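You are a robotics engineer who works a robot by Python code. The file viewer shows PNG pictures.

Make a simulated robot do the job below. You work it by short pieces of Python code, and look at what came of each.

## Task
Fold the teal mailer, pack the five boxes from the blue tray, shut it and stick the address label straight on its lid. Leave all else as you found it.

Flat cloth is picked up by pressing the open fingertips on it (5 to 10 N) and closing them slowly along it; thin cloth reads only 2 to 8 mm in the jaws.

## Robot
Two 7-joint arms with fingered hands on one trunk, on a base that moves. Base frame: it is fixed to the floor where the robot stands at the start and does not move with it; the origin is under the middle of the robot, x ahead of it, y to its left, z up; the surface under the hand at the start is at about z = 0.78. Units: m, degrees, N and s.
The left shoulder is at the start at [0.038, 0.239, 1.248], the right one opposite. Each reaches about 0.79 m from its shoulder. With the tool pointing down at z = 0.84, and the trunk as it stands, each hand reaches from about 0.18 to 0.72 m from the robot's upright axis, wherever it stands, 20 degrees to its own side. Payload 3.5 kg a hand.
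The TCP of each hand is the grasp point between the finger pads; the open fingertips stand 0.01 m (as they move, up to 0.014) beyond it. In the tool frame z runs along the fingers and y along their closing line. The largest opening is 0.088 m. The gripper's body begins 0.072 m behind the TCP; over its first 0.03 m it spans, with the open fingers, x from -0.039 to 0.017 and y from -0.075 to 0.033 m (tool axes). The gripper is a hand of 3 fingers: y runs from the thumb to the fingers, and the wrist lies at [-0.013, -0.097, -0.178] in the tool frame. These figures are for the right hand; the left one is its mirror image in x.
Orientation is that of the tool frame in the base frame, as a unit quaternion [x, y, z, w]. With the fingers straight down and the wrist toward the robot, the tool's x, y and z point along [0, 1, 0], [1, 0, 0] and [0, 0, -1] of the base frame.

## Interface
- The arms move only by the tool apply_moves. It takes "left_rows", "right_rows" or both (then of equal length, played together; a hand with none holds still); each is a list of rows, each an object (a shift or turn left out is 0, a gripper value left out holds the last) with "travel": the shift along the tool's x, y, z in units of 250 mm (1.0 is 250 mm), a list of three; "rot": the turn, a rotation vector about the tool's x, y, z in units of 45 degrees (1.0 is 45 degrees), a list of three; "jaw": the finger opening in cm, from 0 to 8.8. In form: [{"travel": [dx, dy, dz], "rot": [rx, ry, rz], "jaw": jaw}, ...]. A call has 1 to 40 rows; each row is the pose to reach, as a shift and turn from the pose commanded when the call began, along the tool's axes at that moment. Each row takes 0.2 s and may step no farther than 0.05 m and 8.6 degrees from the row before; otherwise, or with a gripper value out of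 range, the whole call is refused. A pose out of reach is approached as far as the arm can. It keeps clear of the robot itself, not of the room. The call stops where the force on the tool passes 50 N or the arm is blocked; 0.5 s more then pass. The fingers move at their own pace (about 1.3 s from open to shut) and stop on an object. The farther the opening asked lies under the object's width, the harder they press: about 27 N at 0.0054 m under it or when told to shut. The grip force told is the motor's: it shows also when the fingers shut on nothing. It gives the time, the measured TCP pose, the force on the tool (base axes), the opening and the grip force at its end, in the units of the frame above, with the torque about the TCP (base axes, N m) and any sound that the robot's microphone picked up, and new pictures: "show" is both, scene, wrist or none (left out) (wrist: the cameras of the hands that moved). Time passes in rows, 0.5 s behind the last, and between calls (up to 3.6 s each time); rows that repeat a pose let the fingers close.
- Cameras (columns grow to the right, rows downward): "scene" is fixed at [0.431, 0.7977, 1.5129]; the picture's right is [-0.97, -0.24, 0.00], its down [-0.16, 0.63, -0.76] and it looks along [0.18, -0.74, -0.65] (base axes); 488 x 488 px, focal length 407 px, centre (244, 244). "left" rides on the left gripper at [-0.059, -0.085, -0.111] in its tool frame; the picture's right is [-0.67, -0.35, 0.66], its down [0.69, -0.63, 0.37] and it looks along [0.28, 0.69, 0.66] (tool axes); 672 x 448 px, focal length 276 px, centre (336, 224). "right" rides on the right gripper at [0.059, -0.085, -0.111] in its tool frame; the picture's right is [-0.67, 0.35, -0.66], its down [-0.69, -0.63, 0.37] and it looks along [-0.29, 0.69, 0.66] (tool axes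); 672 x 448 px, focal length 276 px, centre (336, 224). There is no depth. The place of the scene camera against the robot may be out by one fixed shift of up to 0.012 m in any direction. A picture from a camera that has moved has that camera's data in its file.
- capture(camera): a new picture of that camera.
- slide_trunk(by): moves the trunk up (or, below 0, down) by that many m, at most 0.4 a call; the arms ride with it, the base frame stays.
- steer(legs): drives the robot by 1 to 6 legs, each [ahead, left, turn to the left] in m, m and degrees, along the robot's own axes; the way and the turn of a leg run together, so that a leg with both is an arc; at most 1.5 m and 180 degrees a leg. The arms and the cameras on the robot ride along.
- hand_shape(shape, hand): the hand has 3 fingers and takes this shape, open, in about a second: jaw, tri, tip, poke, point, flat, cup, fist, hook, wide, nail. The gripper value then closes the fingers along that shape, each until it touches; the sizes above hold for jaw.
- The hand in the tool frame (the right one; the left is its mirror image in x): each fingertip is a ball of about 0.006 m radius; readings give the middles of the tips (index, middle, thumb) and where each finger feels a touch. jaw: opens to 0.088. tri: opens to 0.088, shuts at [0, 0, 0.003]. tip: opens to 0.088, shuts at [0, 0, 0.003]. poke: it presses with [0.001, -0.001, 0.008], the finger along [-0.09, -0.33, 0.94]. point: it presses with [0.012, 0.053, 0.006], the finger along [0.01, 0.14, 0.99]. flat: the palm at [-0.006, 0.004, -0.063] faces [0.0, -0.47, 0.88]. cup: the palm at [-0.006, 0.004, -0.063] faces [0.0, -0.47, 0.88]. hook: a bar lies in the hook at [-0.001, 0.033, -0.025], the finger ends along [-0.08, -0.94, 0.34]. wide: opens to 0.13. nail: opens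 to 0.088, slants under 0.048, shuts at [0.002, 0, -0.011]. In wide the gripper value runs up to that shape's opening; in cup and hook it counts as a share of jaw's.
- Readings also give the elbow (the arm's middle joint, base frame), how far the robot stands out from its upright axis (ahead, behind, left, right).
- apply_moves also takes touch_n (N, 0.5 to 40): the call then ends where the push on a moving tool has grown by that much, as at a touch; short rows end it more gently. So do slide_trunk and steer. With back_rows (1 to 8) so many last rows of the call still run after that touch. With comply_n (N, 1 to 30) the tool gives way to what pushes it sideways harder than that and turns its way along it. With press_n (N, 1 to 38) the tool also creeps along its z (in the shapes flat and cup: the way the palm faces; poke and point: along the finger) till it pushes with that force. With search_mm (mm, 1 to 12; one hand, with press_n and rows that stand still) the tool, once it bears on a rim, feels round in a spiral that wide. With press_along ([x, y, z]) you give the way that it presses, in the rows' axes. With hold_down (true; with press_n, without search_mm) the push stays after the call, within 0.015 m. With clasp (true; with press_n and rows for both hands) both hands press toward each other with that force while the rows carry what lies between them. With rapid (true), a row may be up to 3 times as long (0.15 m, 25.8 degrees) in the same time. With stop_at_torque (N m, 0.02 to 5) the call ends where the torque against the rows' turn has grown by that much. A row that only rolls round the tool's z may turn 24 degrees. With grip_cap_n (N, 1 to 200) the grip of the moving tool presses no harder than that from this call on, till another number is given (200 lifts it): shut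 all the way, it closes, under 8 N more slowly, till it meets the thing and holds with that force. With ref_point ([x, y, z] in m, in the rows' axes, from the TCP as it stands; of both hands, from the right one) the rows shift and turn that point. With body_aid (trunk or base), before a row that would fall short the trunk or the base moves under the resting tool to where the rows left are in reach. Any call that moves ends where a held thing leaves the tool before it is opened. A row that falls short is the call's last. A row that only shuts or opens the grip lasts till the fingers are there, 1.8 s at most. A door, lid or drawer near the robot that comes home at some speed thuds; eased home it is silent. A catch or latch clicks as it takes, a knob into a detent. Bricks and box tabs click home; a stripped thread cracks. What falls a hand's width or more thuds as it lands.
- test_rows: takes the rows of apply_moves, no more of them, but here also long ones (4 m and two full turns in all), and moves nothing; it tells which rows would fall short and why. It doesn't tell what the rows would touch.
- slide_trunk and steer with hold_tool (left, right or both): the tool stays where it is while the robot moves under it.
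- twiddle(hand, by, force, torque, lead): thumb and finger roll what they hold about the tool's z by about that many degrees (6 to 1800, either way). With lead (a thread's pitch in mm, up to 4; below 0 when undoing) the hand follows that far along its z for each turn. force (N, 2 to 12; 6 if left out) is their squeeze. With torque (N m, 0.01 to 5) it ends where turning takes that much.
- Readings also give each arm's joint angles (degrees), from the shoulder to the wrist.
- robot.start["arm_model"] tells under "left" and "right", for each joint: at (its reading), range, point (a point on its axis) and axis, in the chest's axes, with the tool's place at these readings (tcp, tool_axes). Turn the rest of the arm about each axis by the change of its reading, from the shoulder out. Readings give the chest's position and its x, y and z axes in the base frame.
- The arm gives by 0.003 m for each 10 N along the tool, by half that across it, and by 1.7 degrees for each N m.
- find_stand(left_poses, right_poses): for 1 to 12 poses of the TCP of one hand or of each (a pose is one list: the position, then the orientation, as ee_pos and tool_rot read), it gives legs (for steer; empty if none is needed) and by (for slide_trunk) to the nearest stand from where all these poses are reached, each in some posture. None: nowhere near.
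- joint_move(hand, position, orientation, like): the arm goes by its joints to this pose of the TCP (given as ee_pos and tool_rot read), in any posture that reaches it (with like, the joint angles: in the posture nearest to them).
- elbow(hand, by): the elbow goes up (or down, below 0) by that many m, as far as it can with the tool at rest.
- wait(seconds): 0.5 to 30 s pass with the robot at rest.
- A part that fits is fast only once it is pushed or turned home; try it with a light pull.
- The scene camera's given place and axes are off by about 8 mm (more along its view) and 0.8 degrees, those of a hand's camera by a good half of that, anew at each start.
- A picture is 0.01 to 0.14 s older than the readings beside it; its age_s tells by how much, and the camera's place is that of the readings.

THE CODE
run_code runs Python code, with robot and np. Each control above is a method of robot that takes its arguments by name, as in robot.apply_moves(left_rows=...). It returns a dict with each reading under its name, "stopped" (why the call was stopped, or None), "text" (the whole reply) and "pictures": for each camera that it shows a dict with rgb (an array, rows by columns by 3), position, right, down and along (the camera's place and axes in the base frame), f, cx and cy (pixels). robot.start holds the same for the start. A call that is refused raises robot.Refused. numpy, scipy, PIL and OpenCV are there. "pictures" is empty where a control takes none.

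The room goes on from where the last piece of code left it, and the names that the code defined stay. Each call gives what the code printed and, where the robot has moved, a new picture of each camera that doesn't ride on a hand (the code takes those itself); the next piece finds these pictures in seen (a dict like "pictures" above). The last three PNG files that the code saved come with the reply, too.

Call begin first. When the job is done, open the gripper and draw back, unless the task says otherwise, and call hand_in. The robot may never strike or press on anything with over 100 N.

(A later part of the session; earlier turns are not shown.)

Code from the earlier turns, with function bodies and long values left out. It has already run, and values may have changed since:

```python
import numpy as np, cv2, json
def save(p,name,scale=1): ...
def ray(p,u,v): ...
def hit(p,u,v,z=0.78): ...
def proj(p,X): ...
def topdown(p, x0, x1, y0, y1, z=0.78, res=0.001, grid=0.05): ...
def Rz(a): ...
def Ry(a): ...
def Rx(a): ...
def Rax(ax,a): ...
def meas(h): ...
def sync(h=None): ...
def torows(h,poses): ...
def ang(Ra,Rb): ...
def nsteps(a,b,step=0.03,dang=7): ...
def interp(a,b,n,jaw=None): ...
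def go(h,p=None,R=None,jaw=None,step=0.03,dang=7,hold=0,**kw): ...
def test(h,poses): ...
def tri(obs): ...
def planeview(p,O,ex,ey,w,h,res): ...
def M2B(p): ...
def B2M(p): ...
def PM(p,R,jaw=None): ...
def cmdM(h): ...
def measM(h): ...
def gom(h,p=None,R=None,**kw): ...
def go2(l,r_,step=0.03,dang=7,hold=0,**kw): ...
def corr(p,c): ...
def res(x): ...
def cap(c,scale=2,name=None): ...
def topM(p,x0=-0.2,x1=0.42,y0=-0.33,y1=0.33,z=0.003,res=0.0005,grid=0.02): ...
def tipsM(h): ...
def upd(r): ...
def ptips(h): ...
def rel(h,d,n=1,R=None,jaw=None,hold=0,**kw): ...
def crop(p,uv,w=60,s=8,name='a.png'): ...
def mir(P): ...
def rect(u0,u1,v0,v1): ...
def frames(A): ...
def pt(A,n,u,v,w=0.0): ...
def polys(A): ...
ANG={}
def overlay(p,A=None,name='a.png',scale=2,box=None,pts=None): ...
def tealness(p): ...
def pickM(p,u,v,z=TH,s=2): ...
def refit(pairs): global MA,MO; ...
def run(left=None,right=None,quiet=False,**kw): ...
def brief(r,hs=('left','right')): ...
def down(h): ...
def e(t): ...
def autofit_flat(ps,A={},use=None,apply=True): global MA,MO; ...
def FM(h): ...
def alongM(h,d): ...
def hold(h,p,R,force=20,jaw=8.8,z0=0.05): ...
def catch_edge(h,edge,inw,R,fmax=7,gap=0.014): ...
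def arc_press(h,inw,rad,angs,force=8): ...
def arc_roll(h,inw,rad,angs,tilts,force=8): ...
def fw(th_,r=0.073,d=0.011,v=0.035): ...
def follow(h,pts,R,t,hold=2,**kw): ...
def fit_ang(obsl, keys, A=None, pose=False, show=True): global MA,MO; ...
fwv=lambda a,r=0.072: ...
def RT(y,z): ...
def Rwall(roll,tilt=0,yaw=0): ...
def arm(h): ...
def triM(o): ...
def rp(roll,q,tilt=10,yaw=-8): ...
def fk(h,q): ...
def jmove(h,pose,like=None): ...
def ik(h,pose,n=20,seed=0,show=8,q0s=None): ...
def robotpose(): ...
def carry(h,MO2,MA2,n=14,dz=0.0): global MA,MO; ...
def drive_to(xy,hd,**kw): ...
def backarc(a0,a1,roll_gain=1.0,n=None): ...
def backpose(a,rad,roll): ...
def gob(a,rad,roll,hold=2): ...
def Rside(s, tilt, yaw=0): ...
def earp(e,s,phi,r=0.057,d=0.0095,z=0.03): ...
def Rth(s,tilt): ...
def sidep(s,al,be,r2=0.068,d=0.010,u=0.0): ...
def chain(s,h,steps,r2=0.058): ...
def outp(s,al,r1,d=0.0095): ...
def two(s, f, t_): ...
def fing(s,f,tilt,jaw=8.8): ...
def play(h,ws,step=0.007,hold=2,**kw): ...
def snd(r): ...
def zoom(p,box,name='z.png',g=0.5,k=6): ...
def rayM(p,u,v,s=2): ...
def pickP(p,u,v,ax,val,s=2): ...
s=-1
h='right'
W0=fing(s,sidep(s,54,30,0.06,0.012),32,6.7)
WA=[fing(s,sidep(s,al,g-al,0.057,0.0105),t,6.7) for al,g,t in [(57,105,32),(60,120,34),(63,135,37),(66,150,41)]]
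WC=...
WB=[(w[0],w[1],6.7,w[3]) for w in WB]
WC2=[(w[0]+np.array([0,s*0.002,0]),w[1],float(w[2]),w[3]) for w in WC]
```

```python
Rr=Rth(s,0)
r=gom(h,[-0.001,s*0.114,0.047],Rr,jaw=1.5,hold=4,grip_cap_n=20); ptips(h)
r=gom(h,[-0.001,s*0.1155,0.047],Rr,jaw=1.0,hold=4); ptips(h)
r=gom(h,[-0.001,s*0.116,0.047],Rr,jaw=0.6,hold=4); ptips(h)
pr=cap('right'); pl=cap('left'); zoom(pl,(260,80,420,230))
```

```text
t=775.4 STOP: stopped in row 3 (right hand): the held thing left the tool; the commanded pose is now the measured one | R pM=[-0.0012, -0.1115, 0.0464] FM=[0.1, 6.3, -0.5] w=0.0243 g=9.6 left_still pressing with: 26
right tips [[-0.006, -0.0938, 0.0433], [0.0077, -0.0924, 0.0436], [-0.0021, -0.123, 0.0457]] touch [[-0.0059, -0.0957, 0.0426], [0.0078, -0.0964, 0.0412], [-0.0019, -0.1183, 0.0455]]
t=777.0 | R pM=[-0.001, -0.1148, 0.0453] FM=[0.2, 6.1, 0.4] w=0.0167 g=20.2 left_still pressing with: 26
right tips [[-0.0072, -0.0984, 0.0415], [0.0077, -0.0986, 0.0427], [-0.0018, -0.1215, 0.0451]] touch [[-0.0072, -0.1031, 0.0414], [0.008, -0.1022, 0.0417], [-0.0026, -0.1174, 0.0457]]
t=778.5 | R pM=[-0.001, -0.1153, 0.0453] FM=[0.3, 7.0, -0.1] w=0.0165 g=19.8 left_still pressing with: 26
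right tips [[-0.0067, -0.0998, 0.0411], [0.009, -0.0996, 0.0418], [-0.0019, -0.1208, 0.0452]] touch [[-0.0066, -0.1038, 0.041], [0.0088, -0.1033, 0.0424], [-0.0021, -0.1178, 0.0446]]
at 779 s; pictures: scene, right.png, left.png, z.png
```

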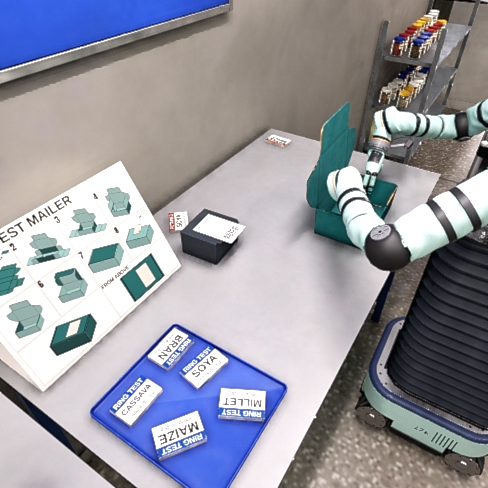

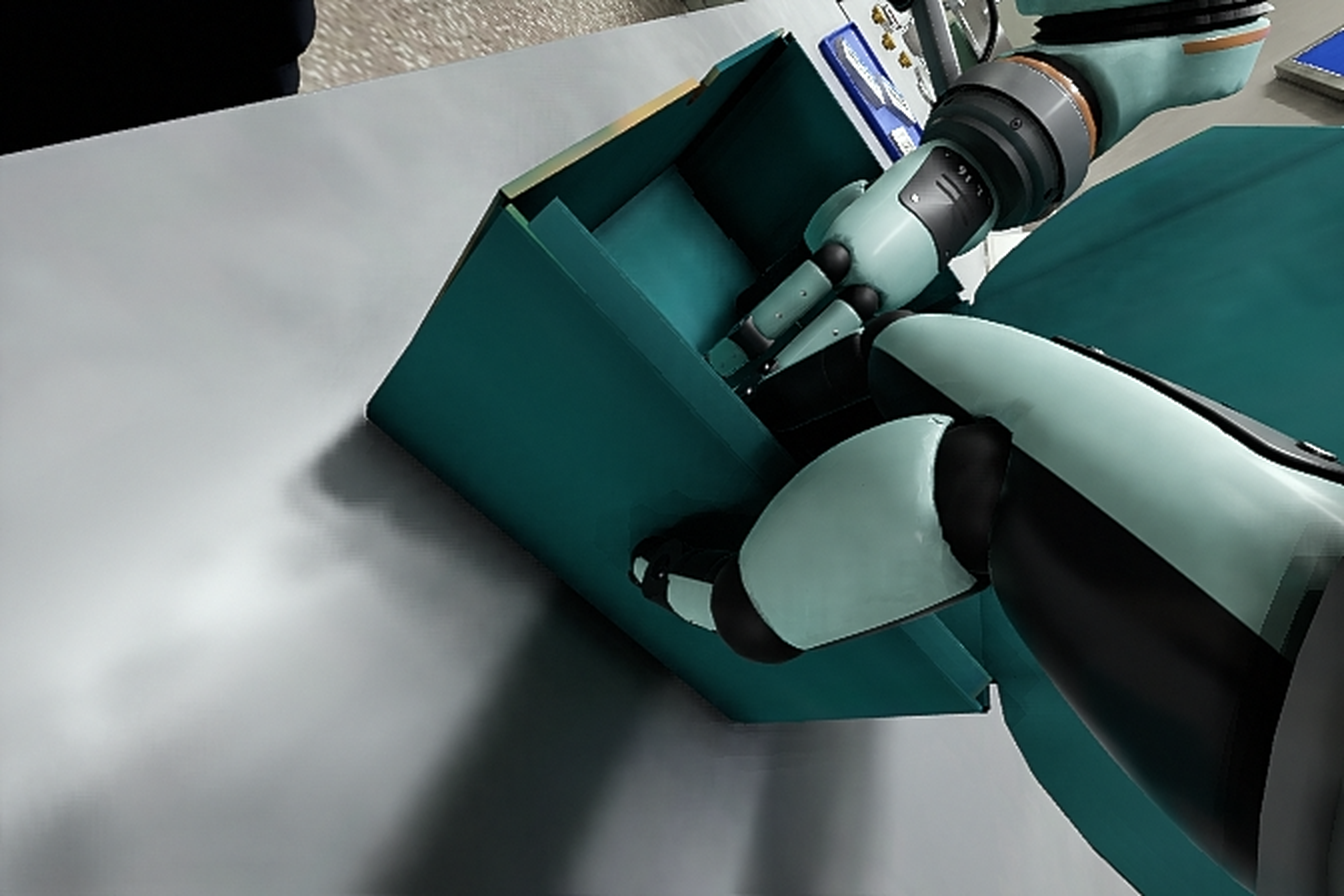

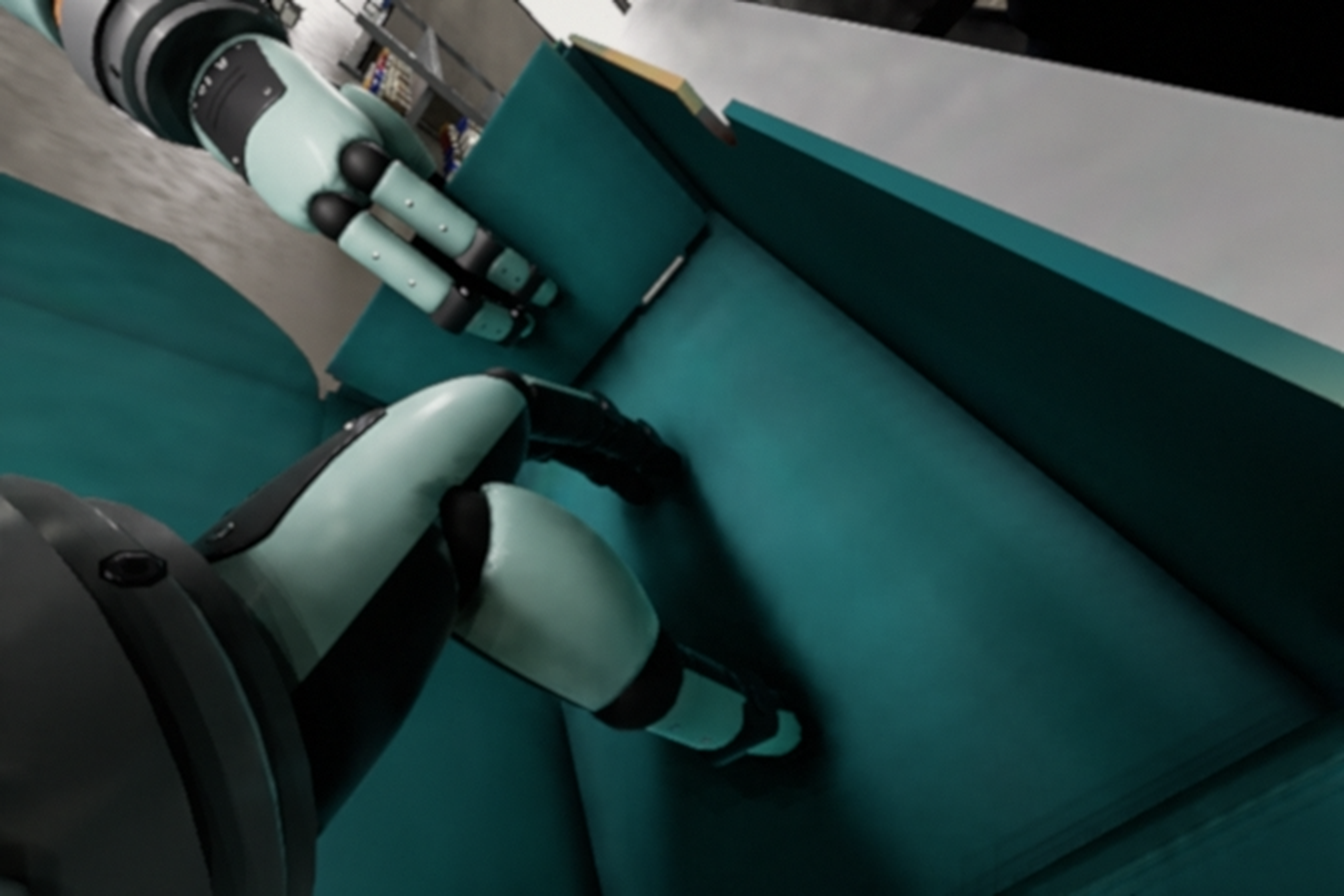

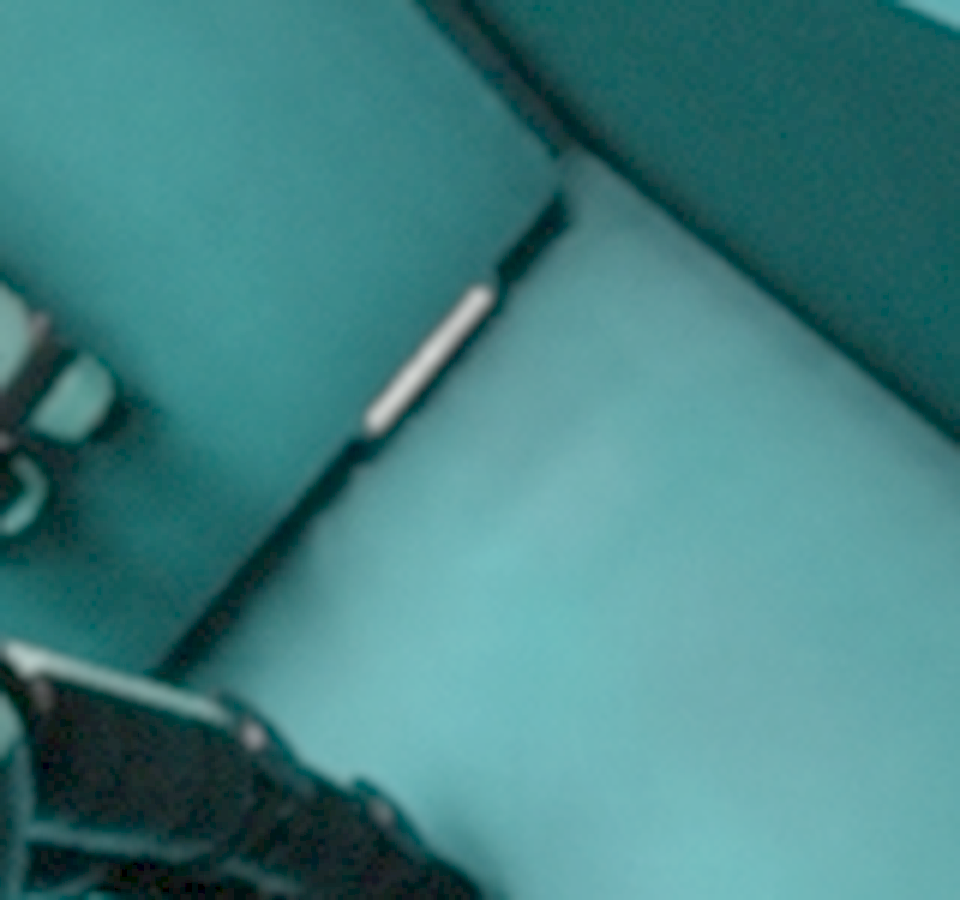

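```python
r=gom(h,[-0.001,s*0.1155,0.047],Rr,jaw=1.5,hold=2); ptips(h)
for z in (0.039,0.032,0.026):
    r=gom(h,[-0.001,s*0.116,z],Rr,jaw=1.3,step=0.003,hold=1); ptips(h)
pr=cap('right'); pl=cap('left'); zoom(pl,(260,80,420,230))
```

```text
t=780.9 | R pM=[-0.0012, -0.1144, 0.0457] FM=[-0.8, 3.9, 0.1] w=0.0179 g=14.7 left_still pressing with: 26
right tips [[-0.006, -0.1011, 0.0427], [0.0082, -0.0989, 0.0435], [-0.0026, -0.1228, 0.0438]] touch [[-0.0062, -0.1035, 0.0433], [0.0077, -0.1033, 0.042], [-0.002, -0.1176, 0.0452]]
t=782.3 | R pM=[-0.0015, -0.1152, 0.0415] FM=[1.3, 4.2, 2.8] w=0.0144 g=4.2 left_still pressing with: 26
right tips [[-0.0066, -0.1028, 0.0385], [0.0081, -0.1014, 0.0393], [-0.0016, -0.1231, 0.04]] touch [[-0.0063, -0.1068, 0.0387], [0.0071, -0.107, 0.0381], [-0.0017, -0.1171, 0.0409]]
t=783.5 | R pM=[-0.0002, -0.1155, 0.0352] FM=[0.0, 3.8, 4.0] w=0.0126 g=3.5 left_still pressing with: 26
right tips [[-0.0051, -0.1035, 0.0319], [0.0091, -0.1031, 0.0324], [-0.0013, -0.1226, 0.0343]] touch [[-0.0051, -0.1072, 0.0324], [0.0091, -0.1067, 0.033], [-0.0012, -0.1174, 0.0344]]
t=784.4 STOP: stopped in row 3 (right hand): the held thing left the tool; the commanded pose is now the measured one | R pM=[0.001, -0.1156, 0.0319] FM=[-1.4, 3.4, 0.3] w=0.0137 g=0.0 left_still pressing with: 26
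right tips [[-0.0041, -0.1013, 0.0272], [0.0109, -0.1018, 0.0277], [0.0011, -0.1293, 0.0294]] touch [[-0.0033, -0.1066, 0.0282], [0.0108, -0.1065, 0.0273], None]
at 784 s; pictures: scene, right.png, left.png, z.png
```

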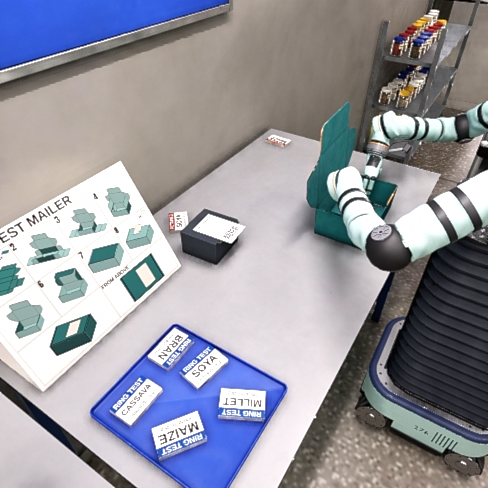

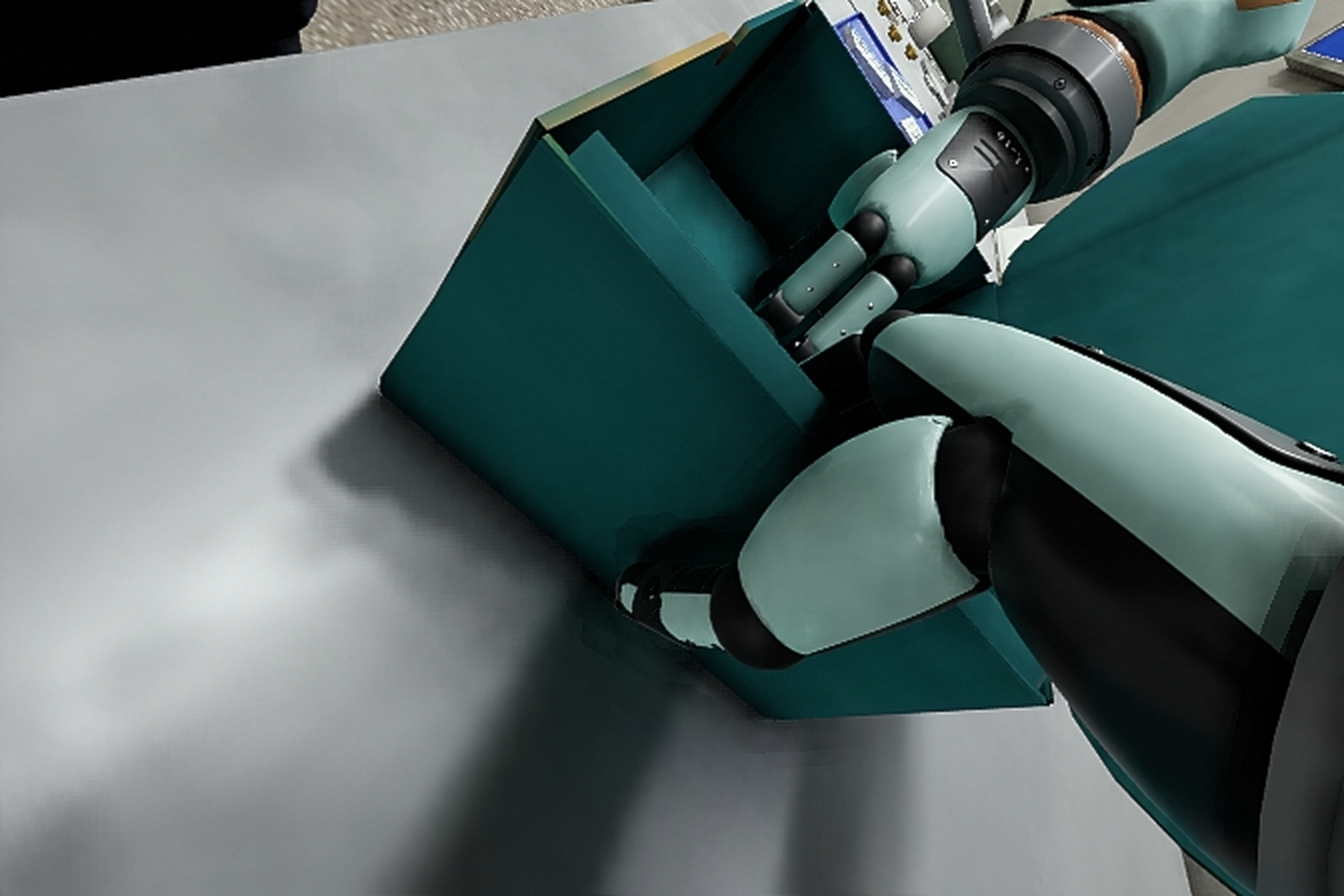

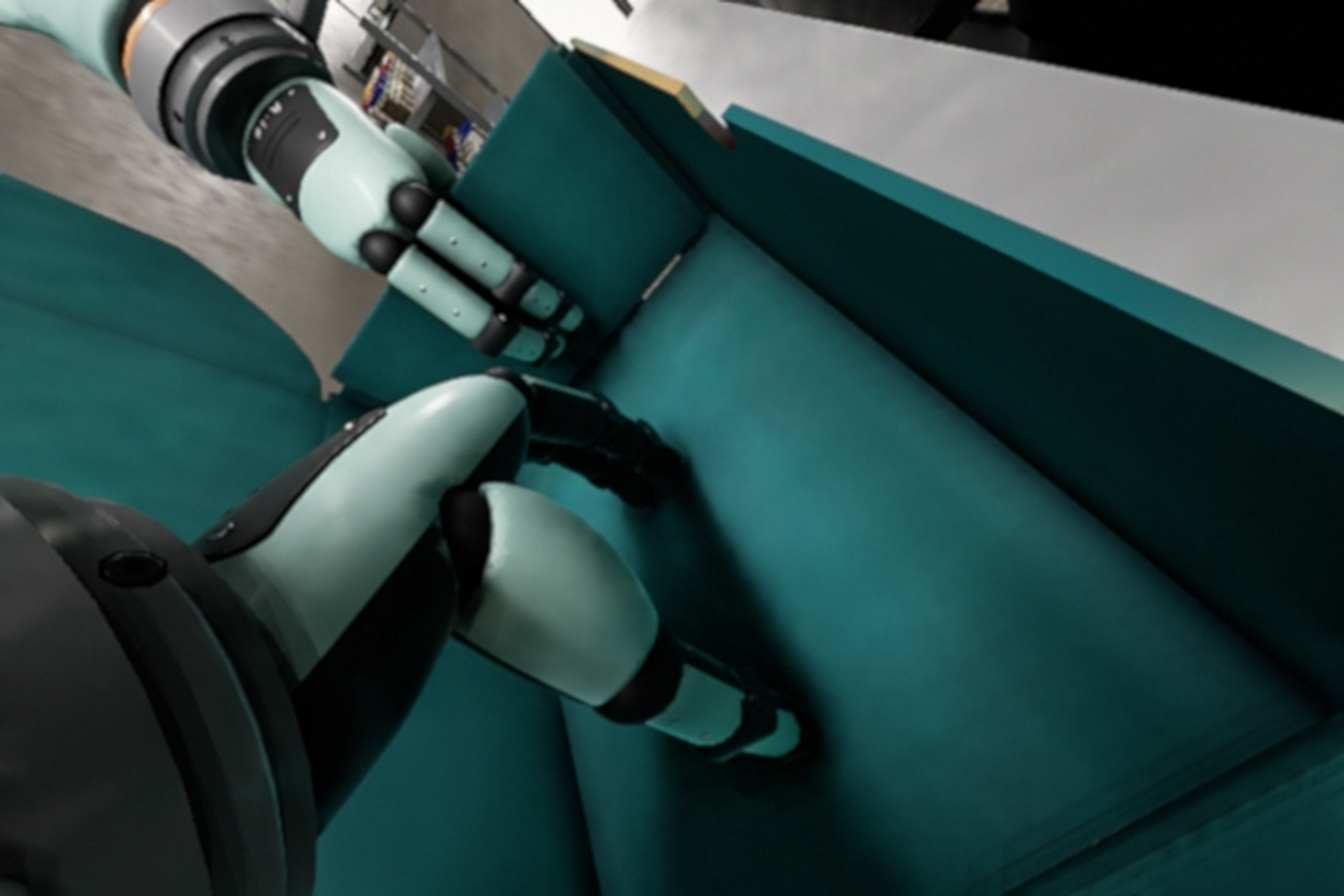

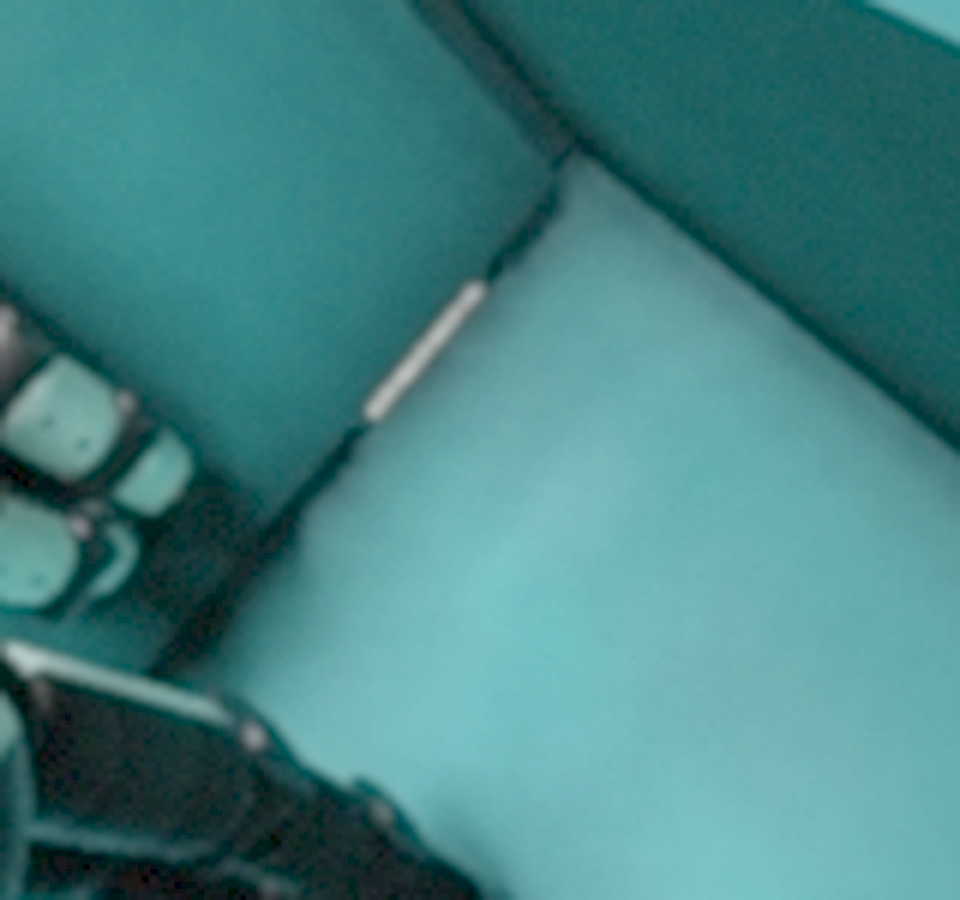

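```python
for z in (0.026,0.021):
    r=gom(h,[0.0,s*0.117,z],Rr,jaw=1.3,step=0.003,hold=1); ptips(h)
pl=cap('left'); zoom(pl,(260,80,420,230),'z0.png')
for k in range(9):
    r=rel(h,[0,0,-0.0017],n=1,hold=1); 
    if r['stopped'] or FM(h)[2]>23 or 'heard' in r: break
ptips(h)
pl=cap('left'); zoom(pl,(260,80,420,230))
```

```text
t=785.7 | R pM=[0.0009, -0.117, 0.0264] FM=[0.8, 4.3, 2.3] w=0.0152 g=0.1 left_still pressing with: 26
right tips [[-0.0041, -0.104, 0.0231], [0.0108, -0.1032, 0.0234], [0.001, -0.1307, 0.0239]] touch [[-0.0036, -0.1085, 0.0237], [0.0097, -0.1091, 0.0231], None]
t=786.8 | R pM=[-0.0004, -0.1159, 0.0216] FM=[-1.2, 3.9, 2.2] w=0.0131 g=0.1 left_still pressing with: 26
right tips [[-0.0054, -0.1035, 0.0186], [0.0086, -0.1032, 0.0191], [-0.0003, -0.1296, 0.0191]] touch [[-0.0054, -0.107, 0.0187], [0.0089, -0.1078, 0.0185], None]
t=787.7 | R pM=[-0.001, -0.1163, 0.0207] FM=[0.6, 5.0, 3.4] w=0.0142 g=0.0 left_still pressing with: 26
t=788.2 | R pM=[-0.0003, -0.1163, 0.0197] FM=[-1.6, 3.5, 7.0] w=0.0140 g=0.1 left_still pressing with: 26
t=789.1 | R pM=[-0.0004, -0.1163, 0.0193] FM=[1.2, 3.2, 8.0] w=0.0139 g=0.0 left_still pressing with: 26
t=790.0 | R pM=[-0.0009, -0.1153, 0.0197] FM=[0.0, 4.1, 10.7] w=0.0148 g=0.1 left_still pressing with: 26
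t=790.6 | R pM=[-0.0009, -0.1165, 0.019] FM=[-0.3, 4.7, 13.6] w=0.0127 g=0.1 left_still pressing with: 26
t=791.5 | R pM=[0.0003, -0.1154, 0.0167] FM=[-1.2, 4.7, 15.3] w=0.0127 g=0.0 left_still pressing with: 26
t=792.4 | R pM=[0.0001, -0.1156, 0.0166] FM=[1.2, 5.6, 17.6] w=0.0126 g=0.0 left_still pressing with: 26 ## heard: click, click
right tips [[-0.0049, -0.1029, 0.0126], [0.0097, -0.1032, 0.0128], [0.0001, -0.1293, 0.0142]] touch None
at 792 s; pictures: scene, z0.png, left.png, z.png
```

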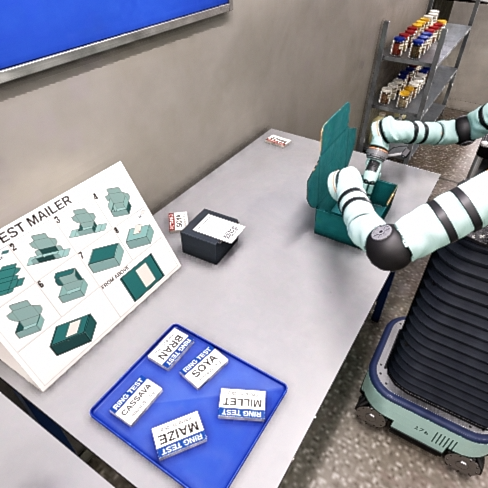

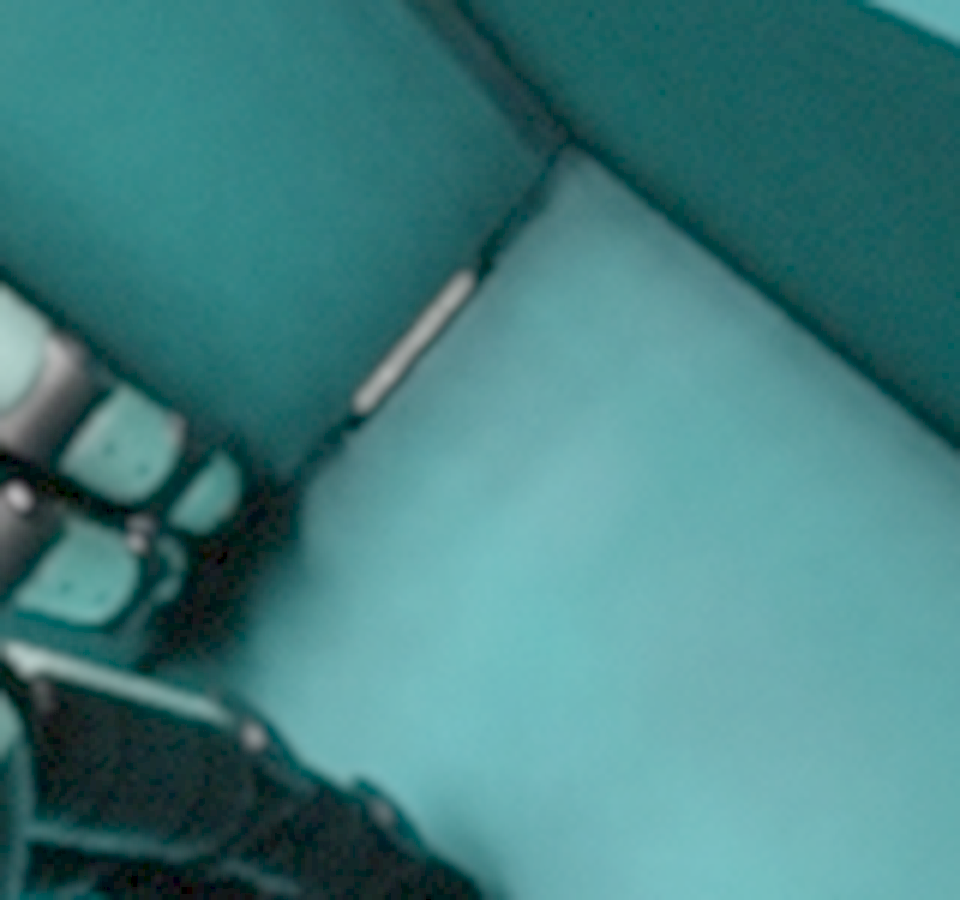

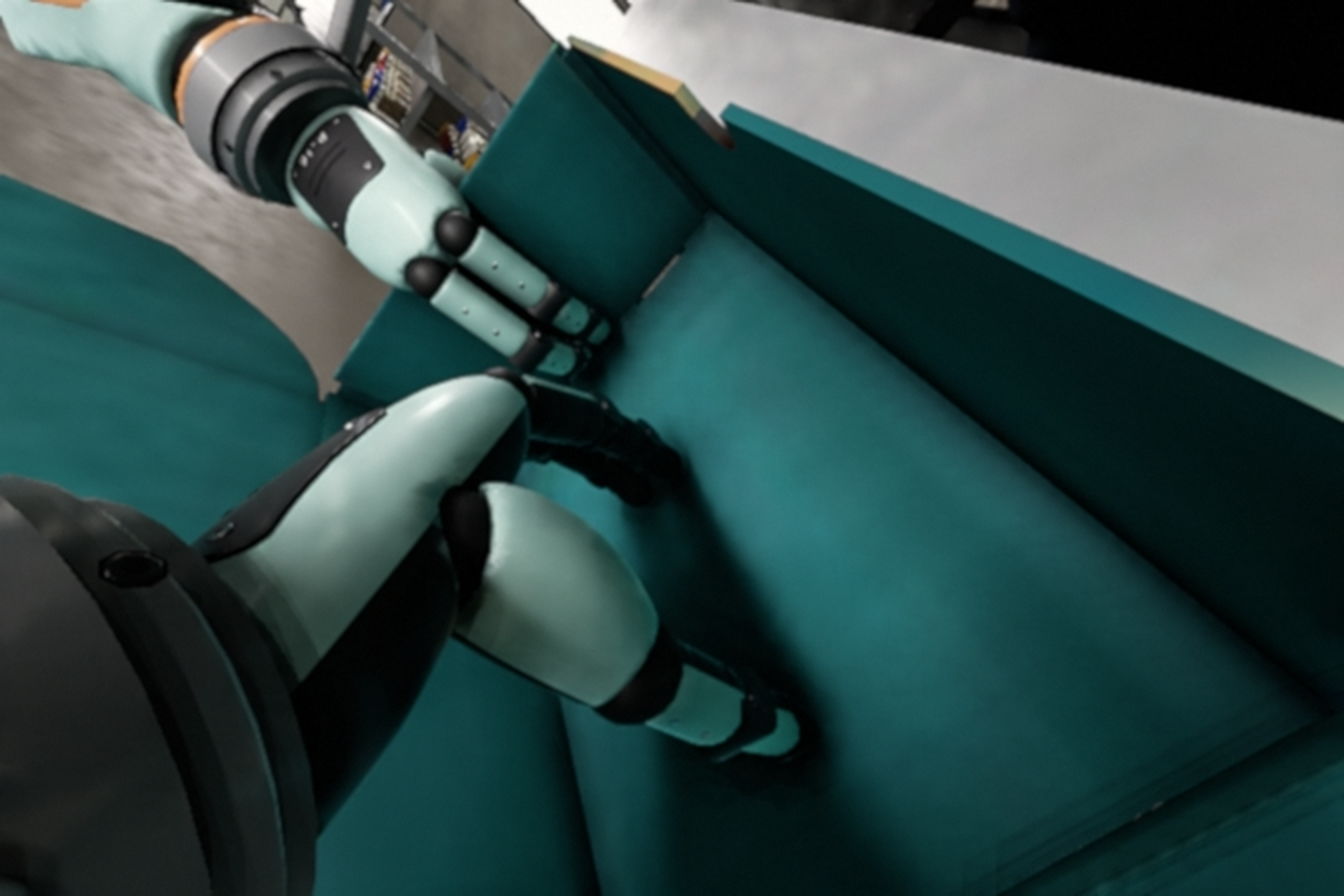

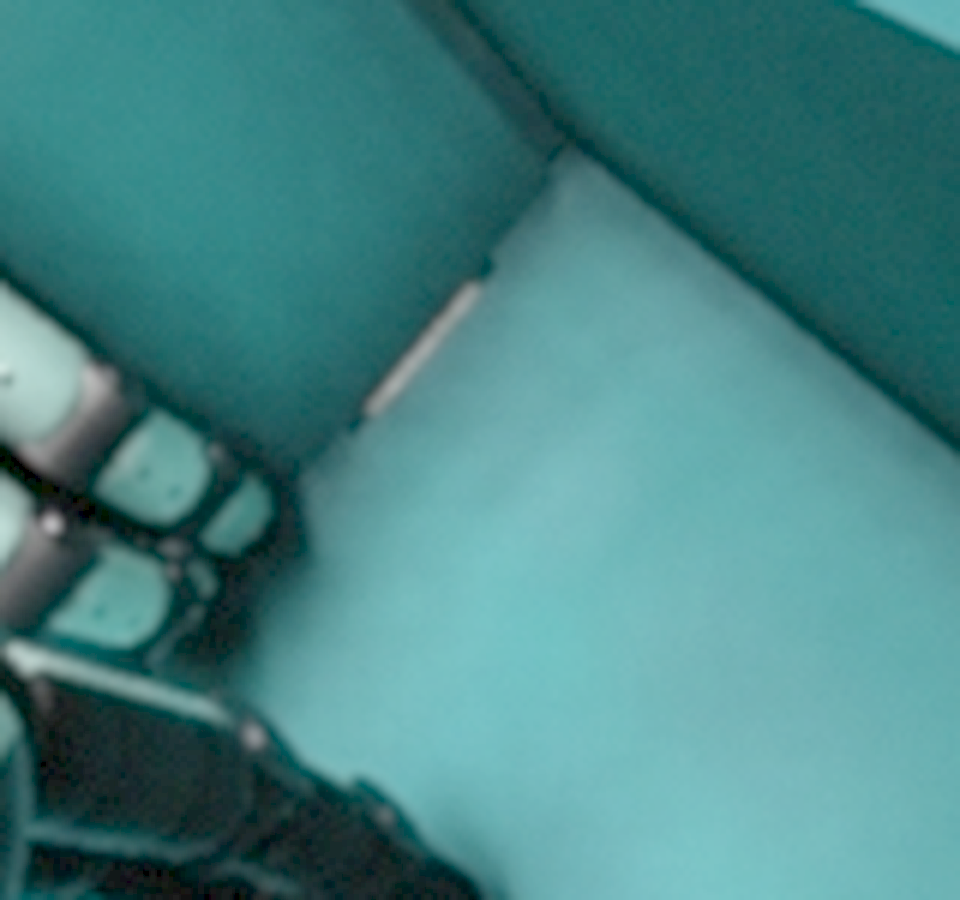

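```python
for k in range(3):
    r=rel(h,[0,0,-0.0017],n=1,hold=1); 
    if r['stopped'] or FM(h)[2]>24: break
pl=cap('left'); zoom(pl,(260,80,420,230),'z0.png')
r=gom(h,[0.0,s*0.114,0.03],step=0.006,jaw=3.0,hold=2); ptips(h)
r=gom(h,[0.0,s*0.114,0.135],step=0.02,jaw=3.0,hold=1)
pr=cap('right');pl=cap('left'); zoom(pl,(260,80,420,230))
```

```text
t=792.9 | R pM=[0.0001, -0.1154, 0.0163] FM=[-0.2, 5.3, 21.2] w=0.0126 g=0.0 left_still pressing with: 26
  !! off target right [0.0005 0.0018 0.0104] 0.3
t=793.4 | R pM=[-0.0001, -0.1152, 0.0161] FM=[-0.1, 4.7, 23.6] w=0.0126 g=0.0 left_still pressing with: 26
t=794.3 | R pM=[-0.0004, -0.1146, 0.0143] FM=[0.2, 4.8, 26.0] w=0.0126 g=0.0 left_still pressing with: 26
  !! off target right [-0.0011 -0.0025 -0.0109] 0.3
t=795.8 | R pM=[-0.0003, -0.1167, 0.0191] FM=[-0.3, 0.5, 0.3] w=0.0294 g=0.0 left_still pressing with: 26
right tips [[-0.0054, -0.0963, 0.0161], [0.0089, -0.0971, 0.0167], [-0.0008, -0.1377, 0.0166]] touch None
t=797.6 | R pM=[-0.0007, -0.1153, 0.1365] FM=[-0.0, 0.4, -0.3] w=0.0294 g=0.0 left_still pressing with: 26
at 798 s; pictures: scene, right.png, left.png, z.png
```

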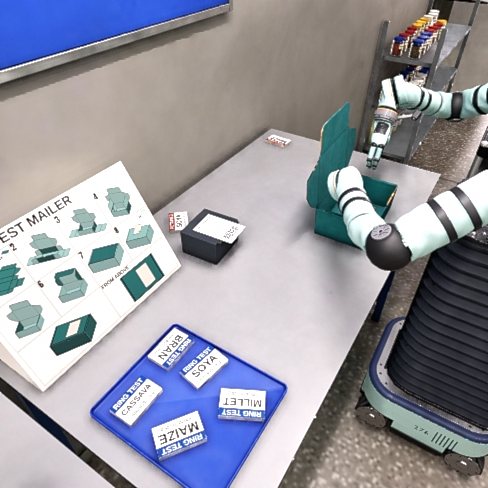

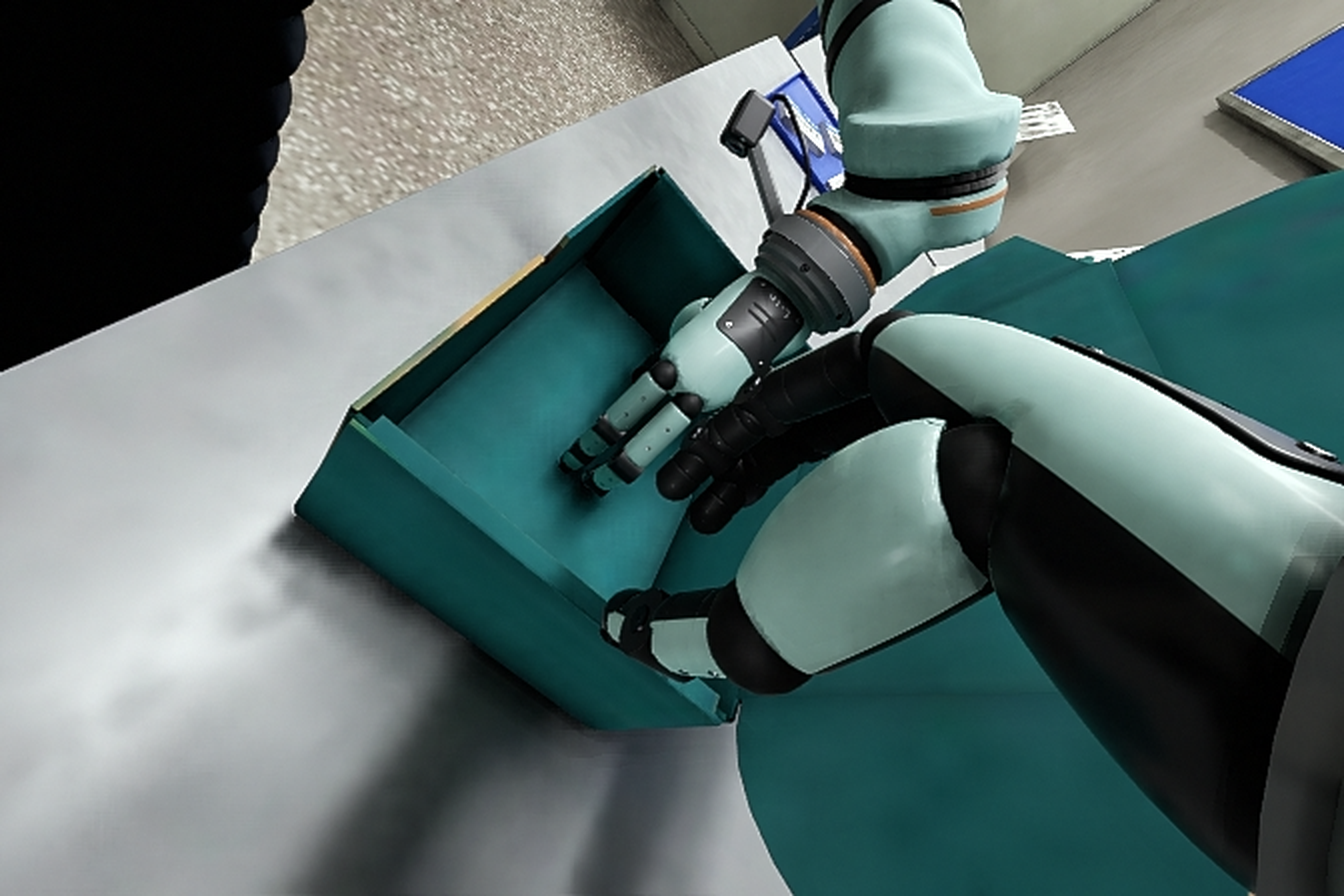

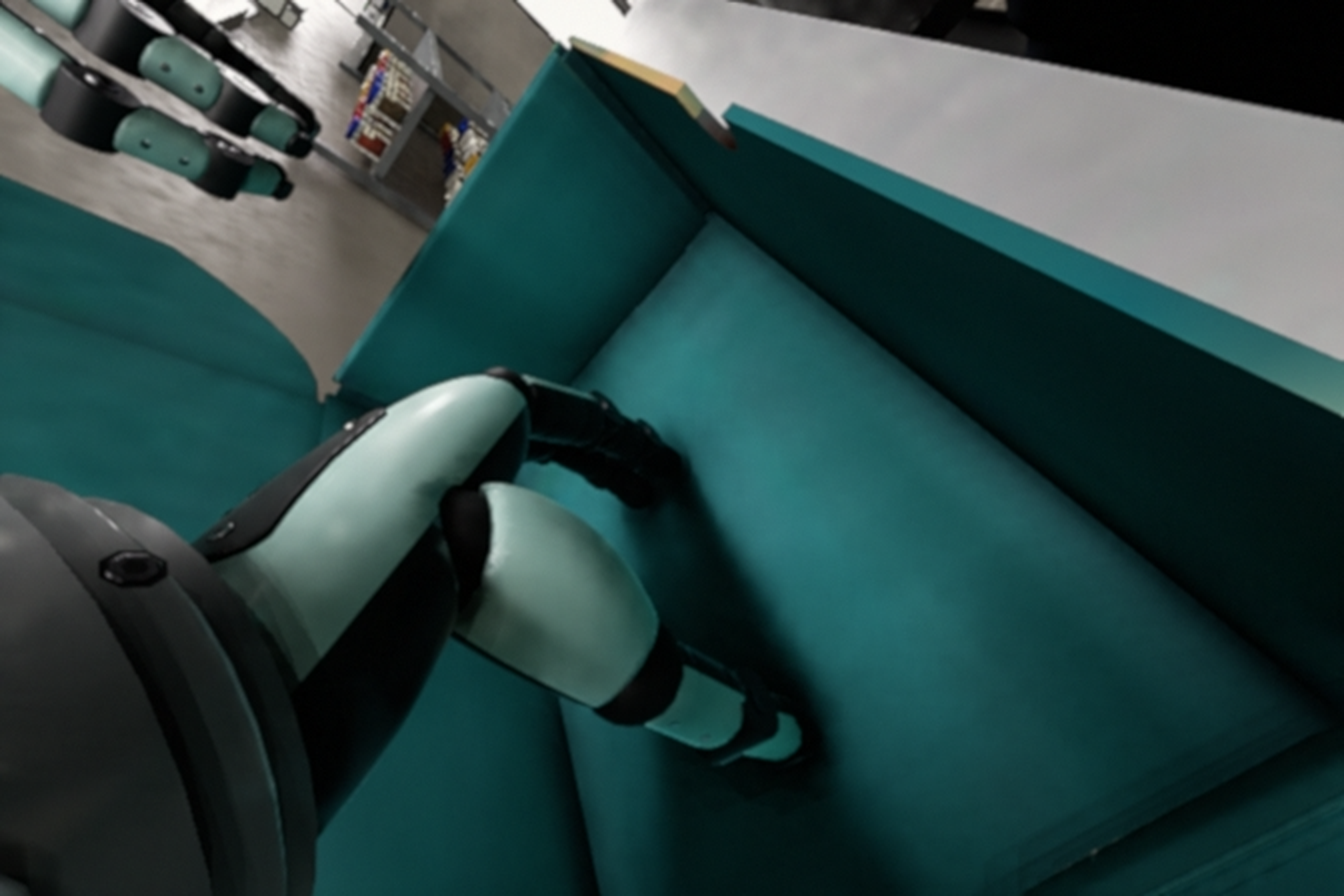

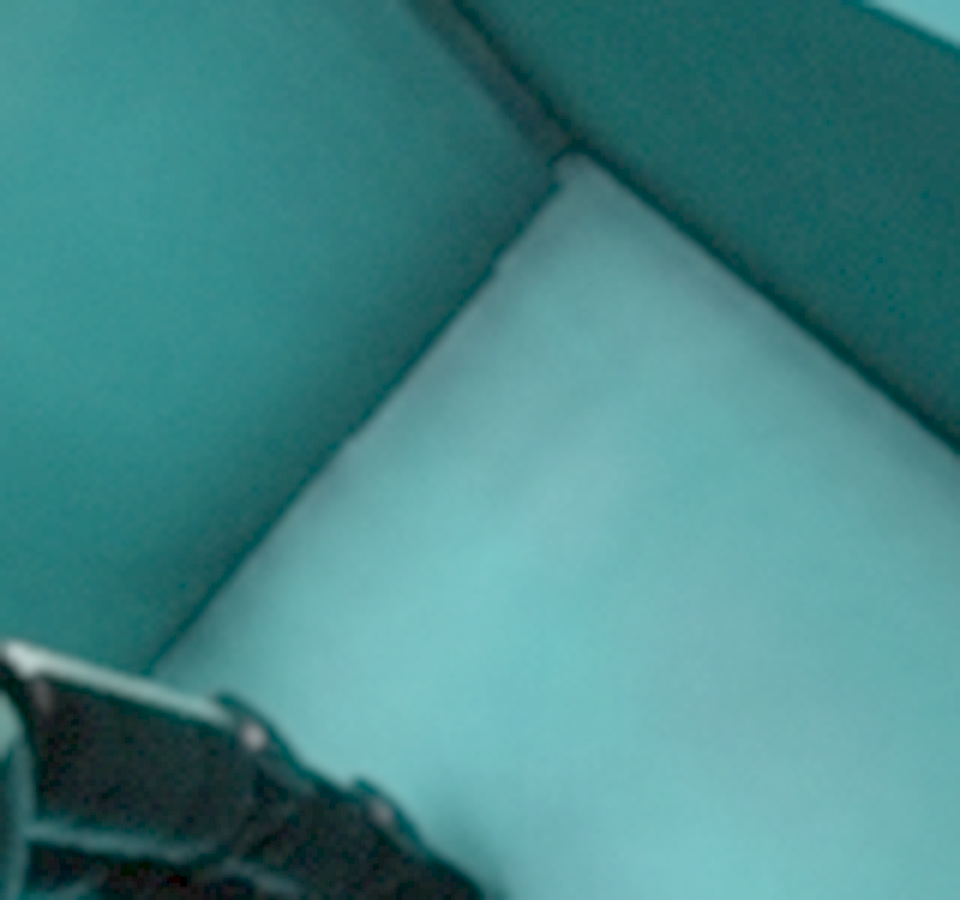

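```python
r=gom('left',[0,0.028,0.03],step=0.006,jaw=7.0)
r=gom('left',[0,0.028,0.14],step=0.025,jaw=4.0)
go2 and None
gom('left',[-0.03,0.17,0.16],step=0.03,quiet=True)
gom('right',[-0.03,-0.17,0.16],step=0.03,hold=1)
pr=cap('right');pl=cap('left')
ANG.update({'SR':90,'TR':90,'IR':90})
overlay(pl,ANG,'ol.png'); overlay(pr,ANG,'or.png')
```

```text
t=798.9 STOP: stopped in row 4 (left hand): the held thing left the tool; the commanded pose is now the measured one | L pM=[-0.0017, 0.0287, 0.0146] FM=[-0.2, 0.7, 0.5] w=0.0677 g=0.1 
t=800.7 | L pM=[0.0001, 0.0268, 0.1406] FM=[-0.1, 0.4, -0.3] w=0.0383 g=0.0 
t=803.8 | R pM=[-0.0294, -0.1662, 0.1627] FM=[0.2, -0.9, 0.5] w=0.0294 g=0.0
at 804 s; pictures: scene, left.png, ol.png, or.png
```

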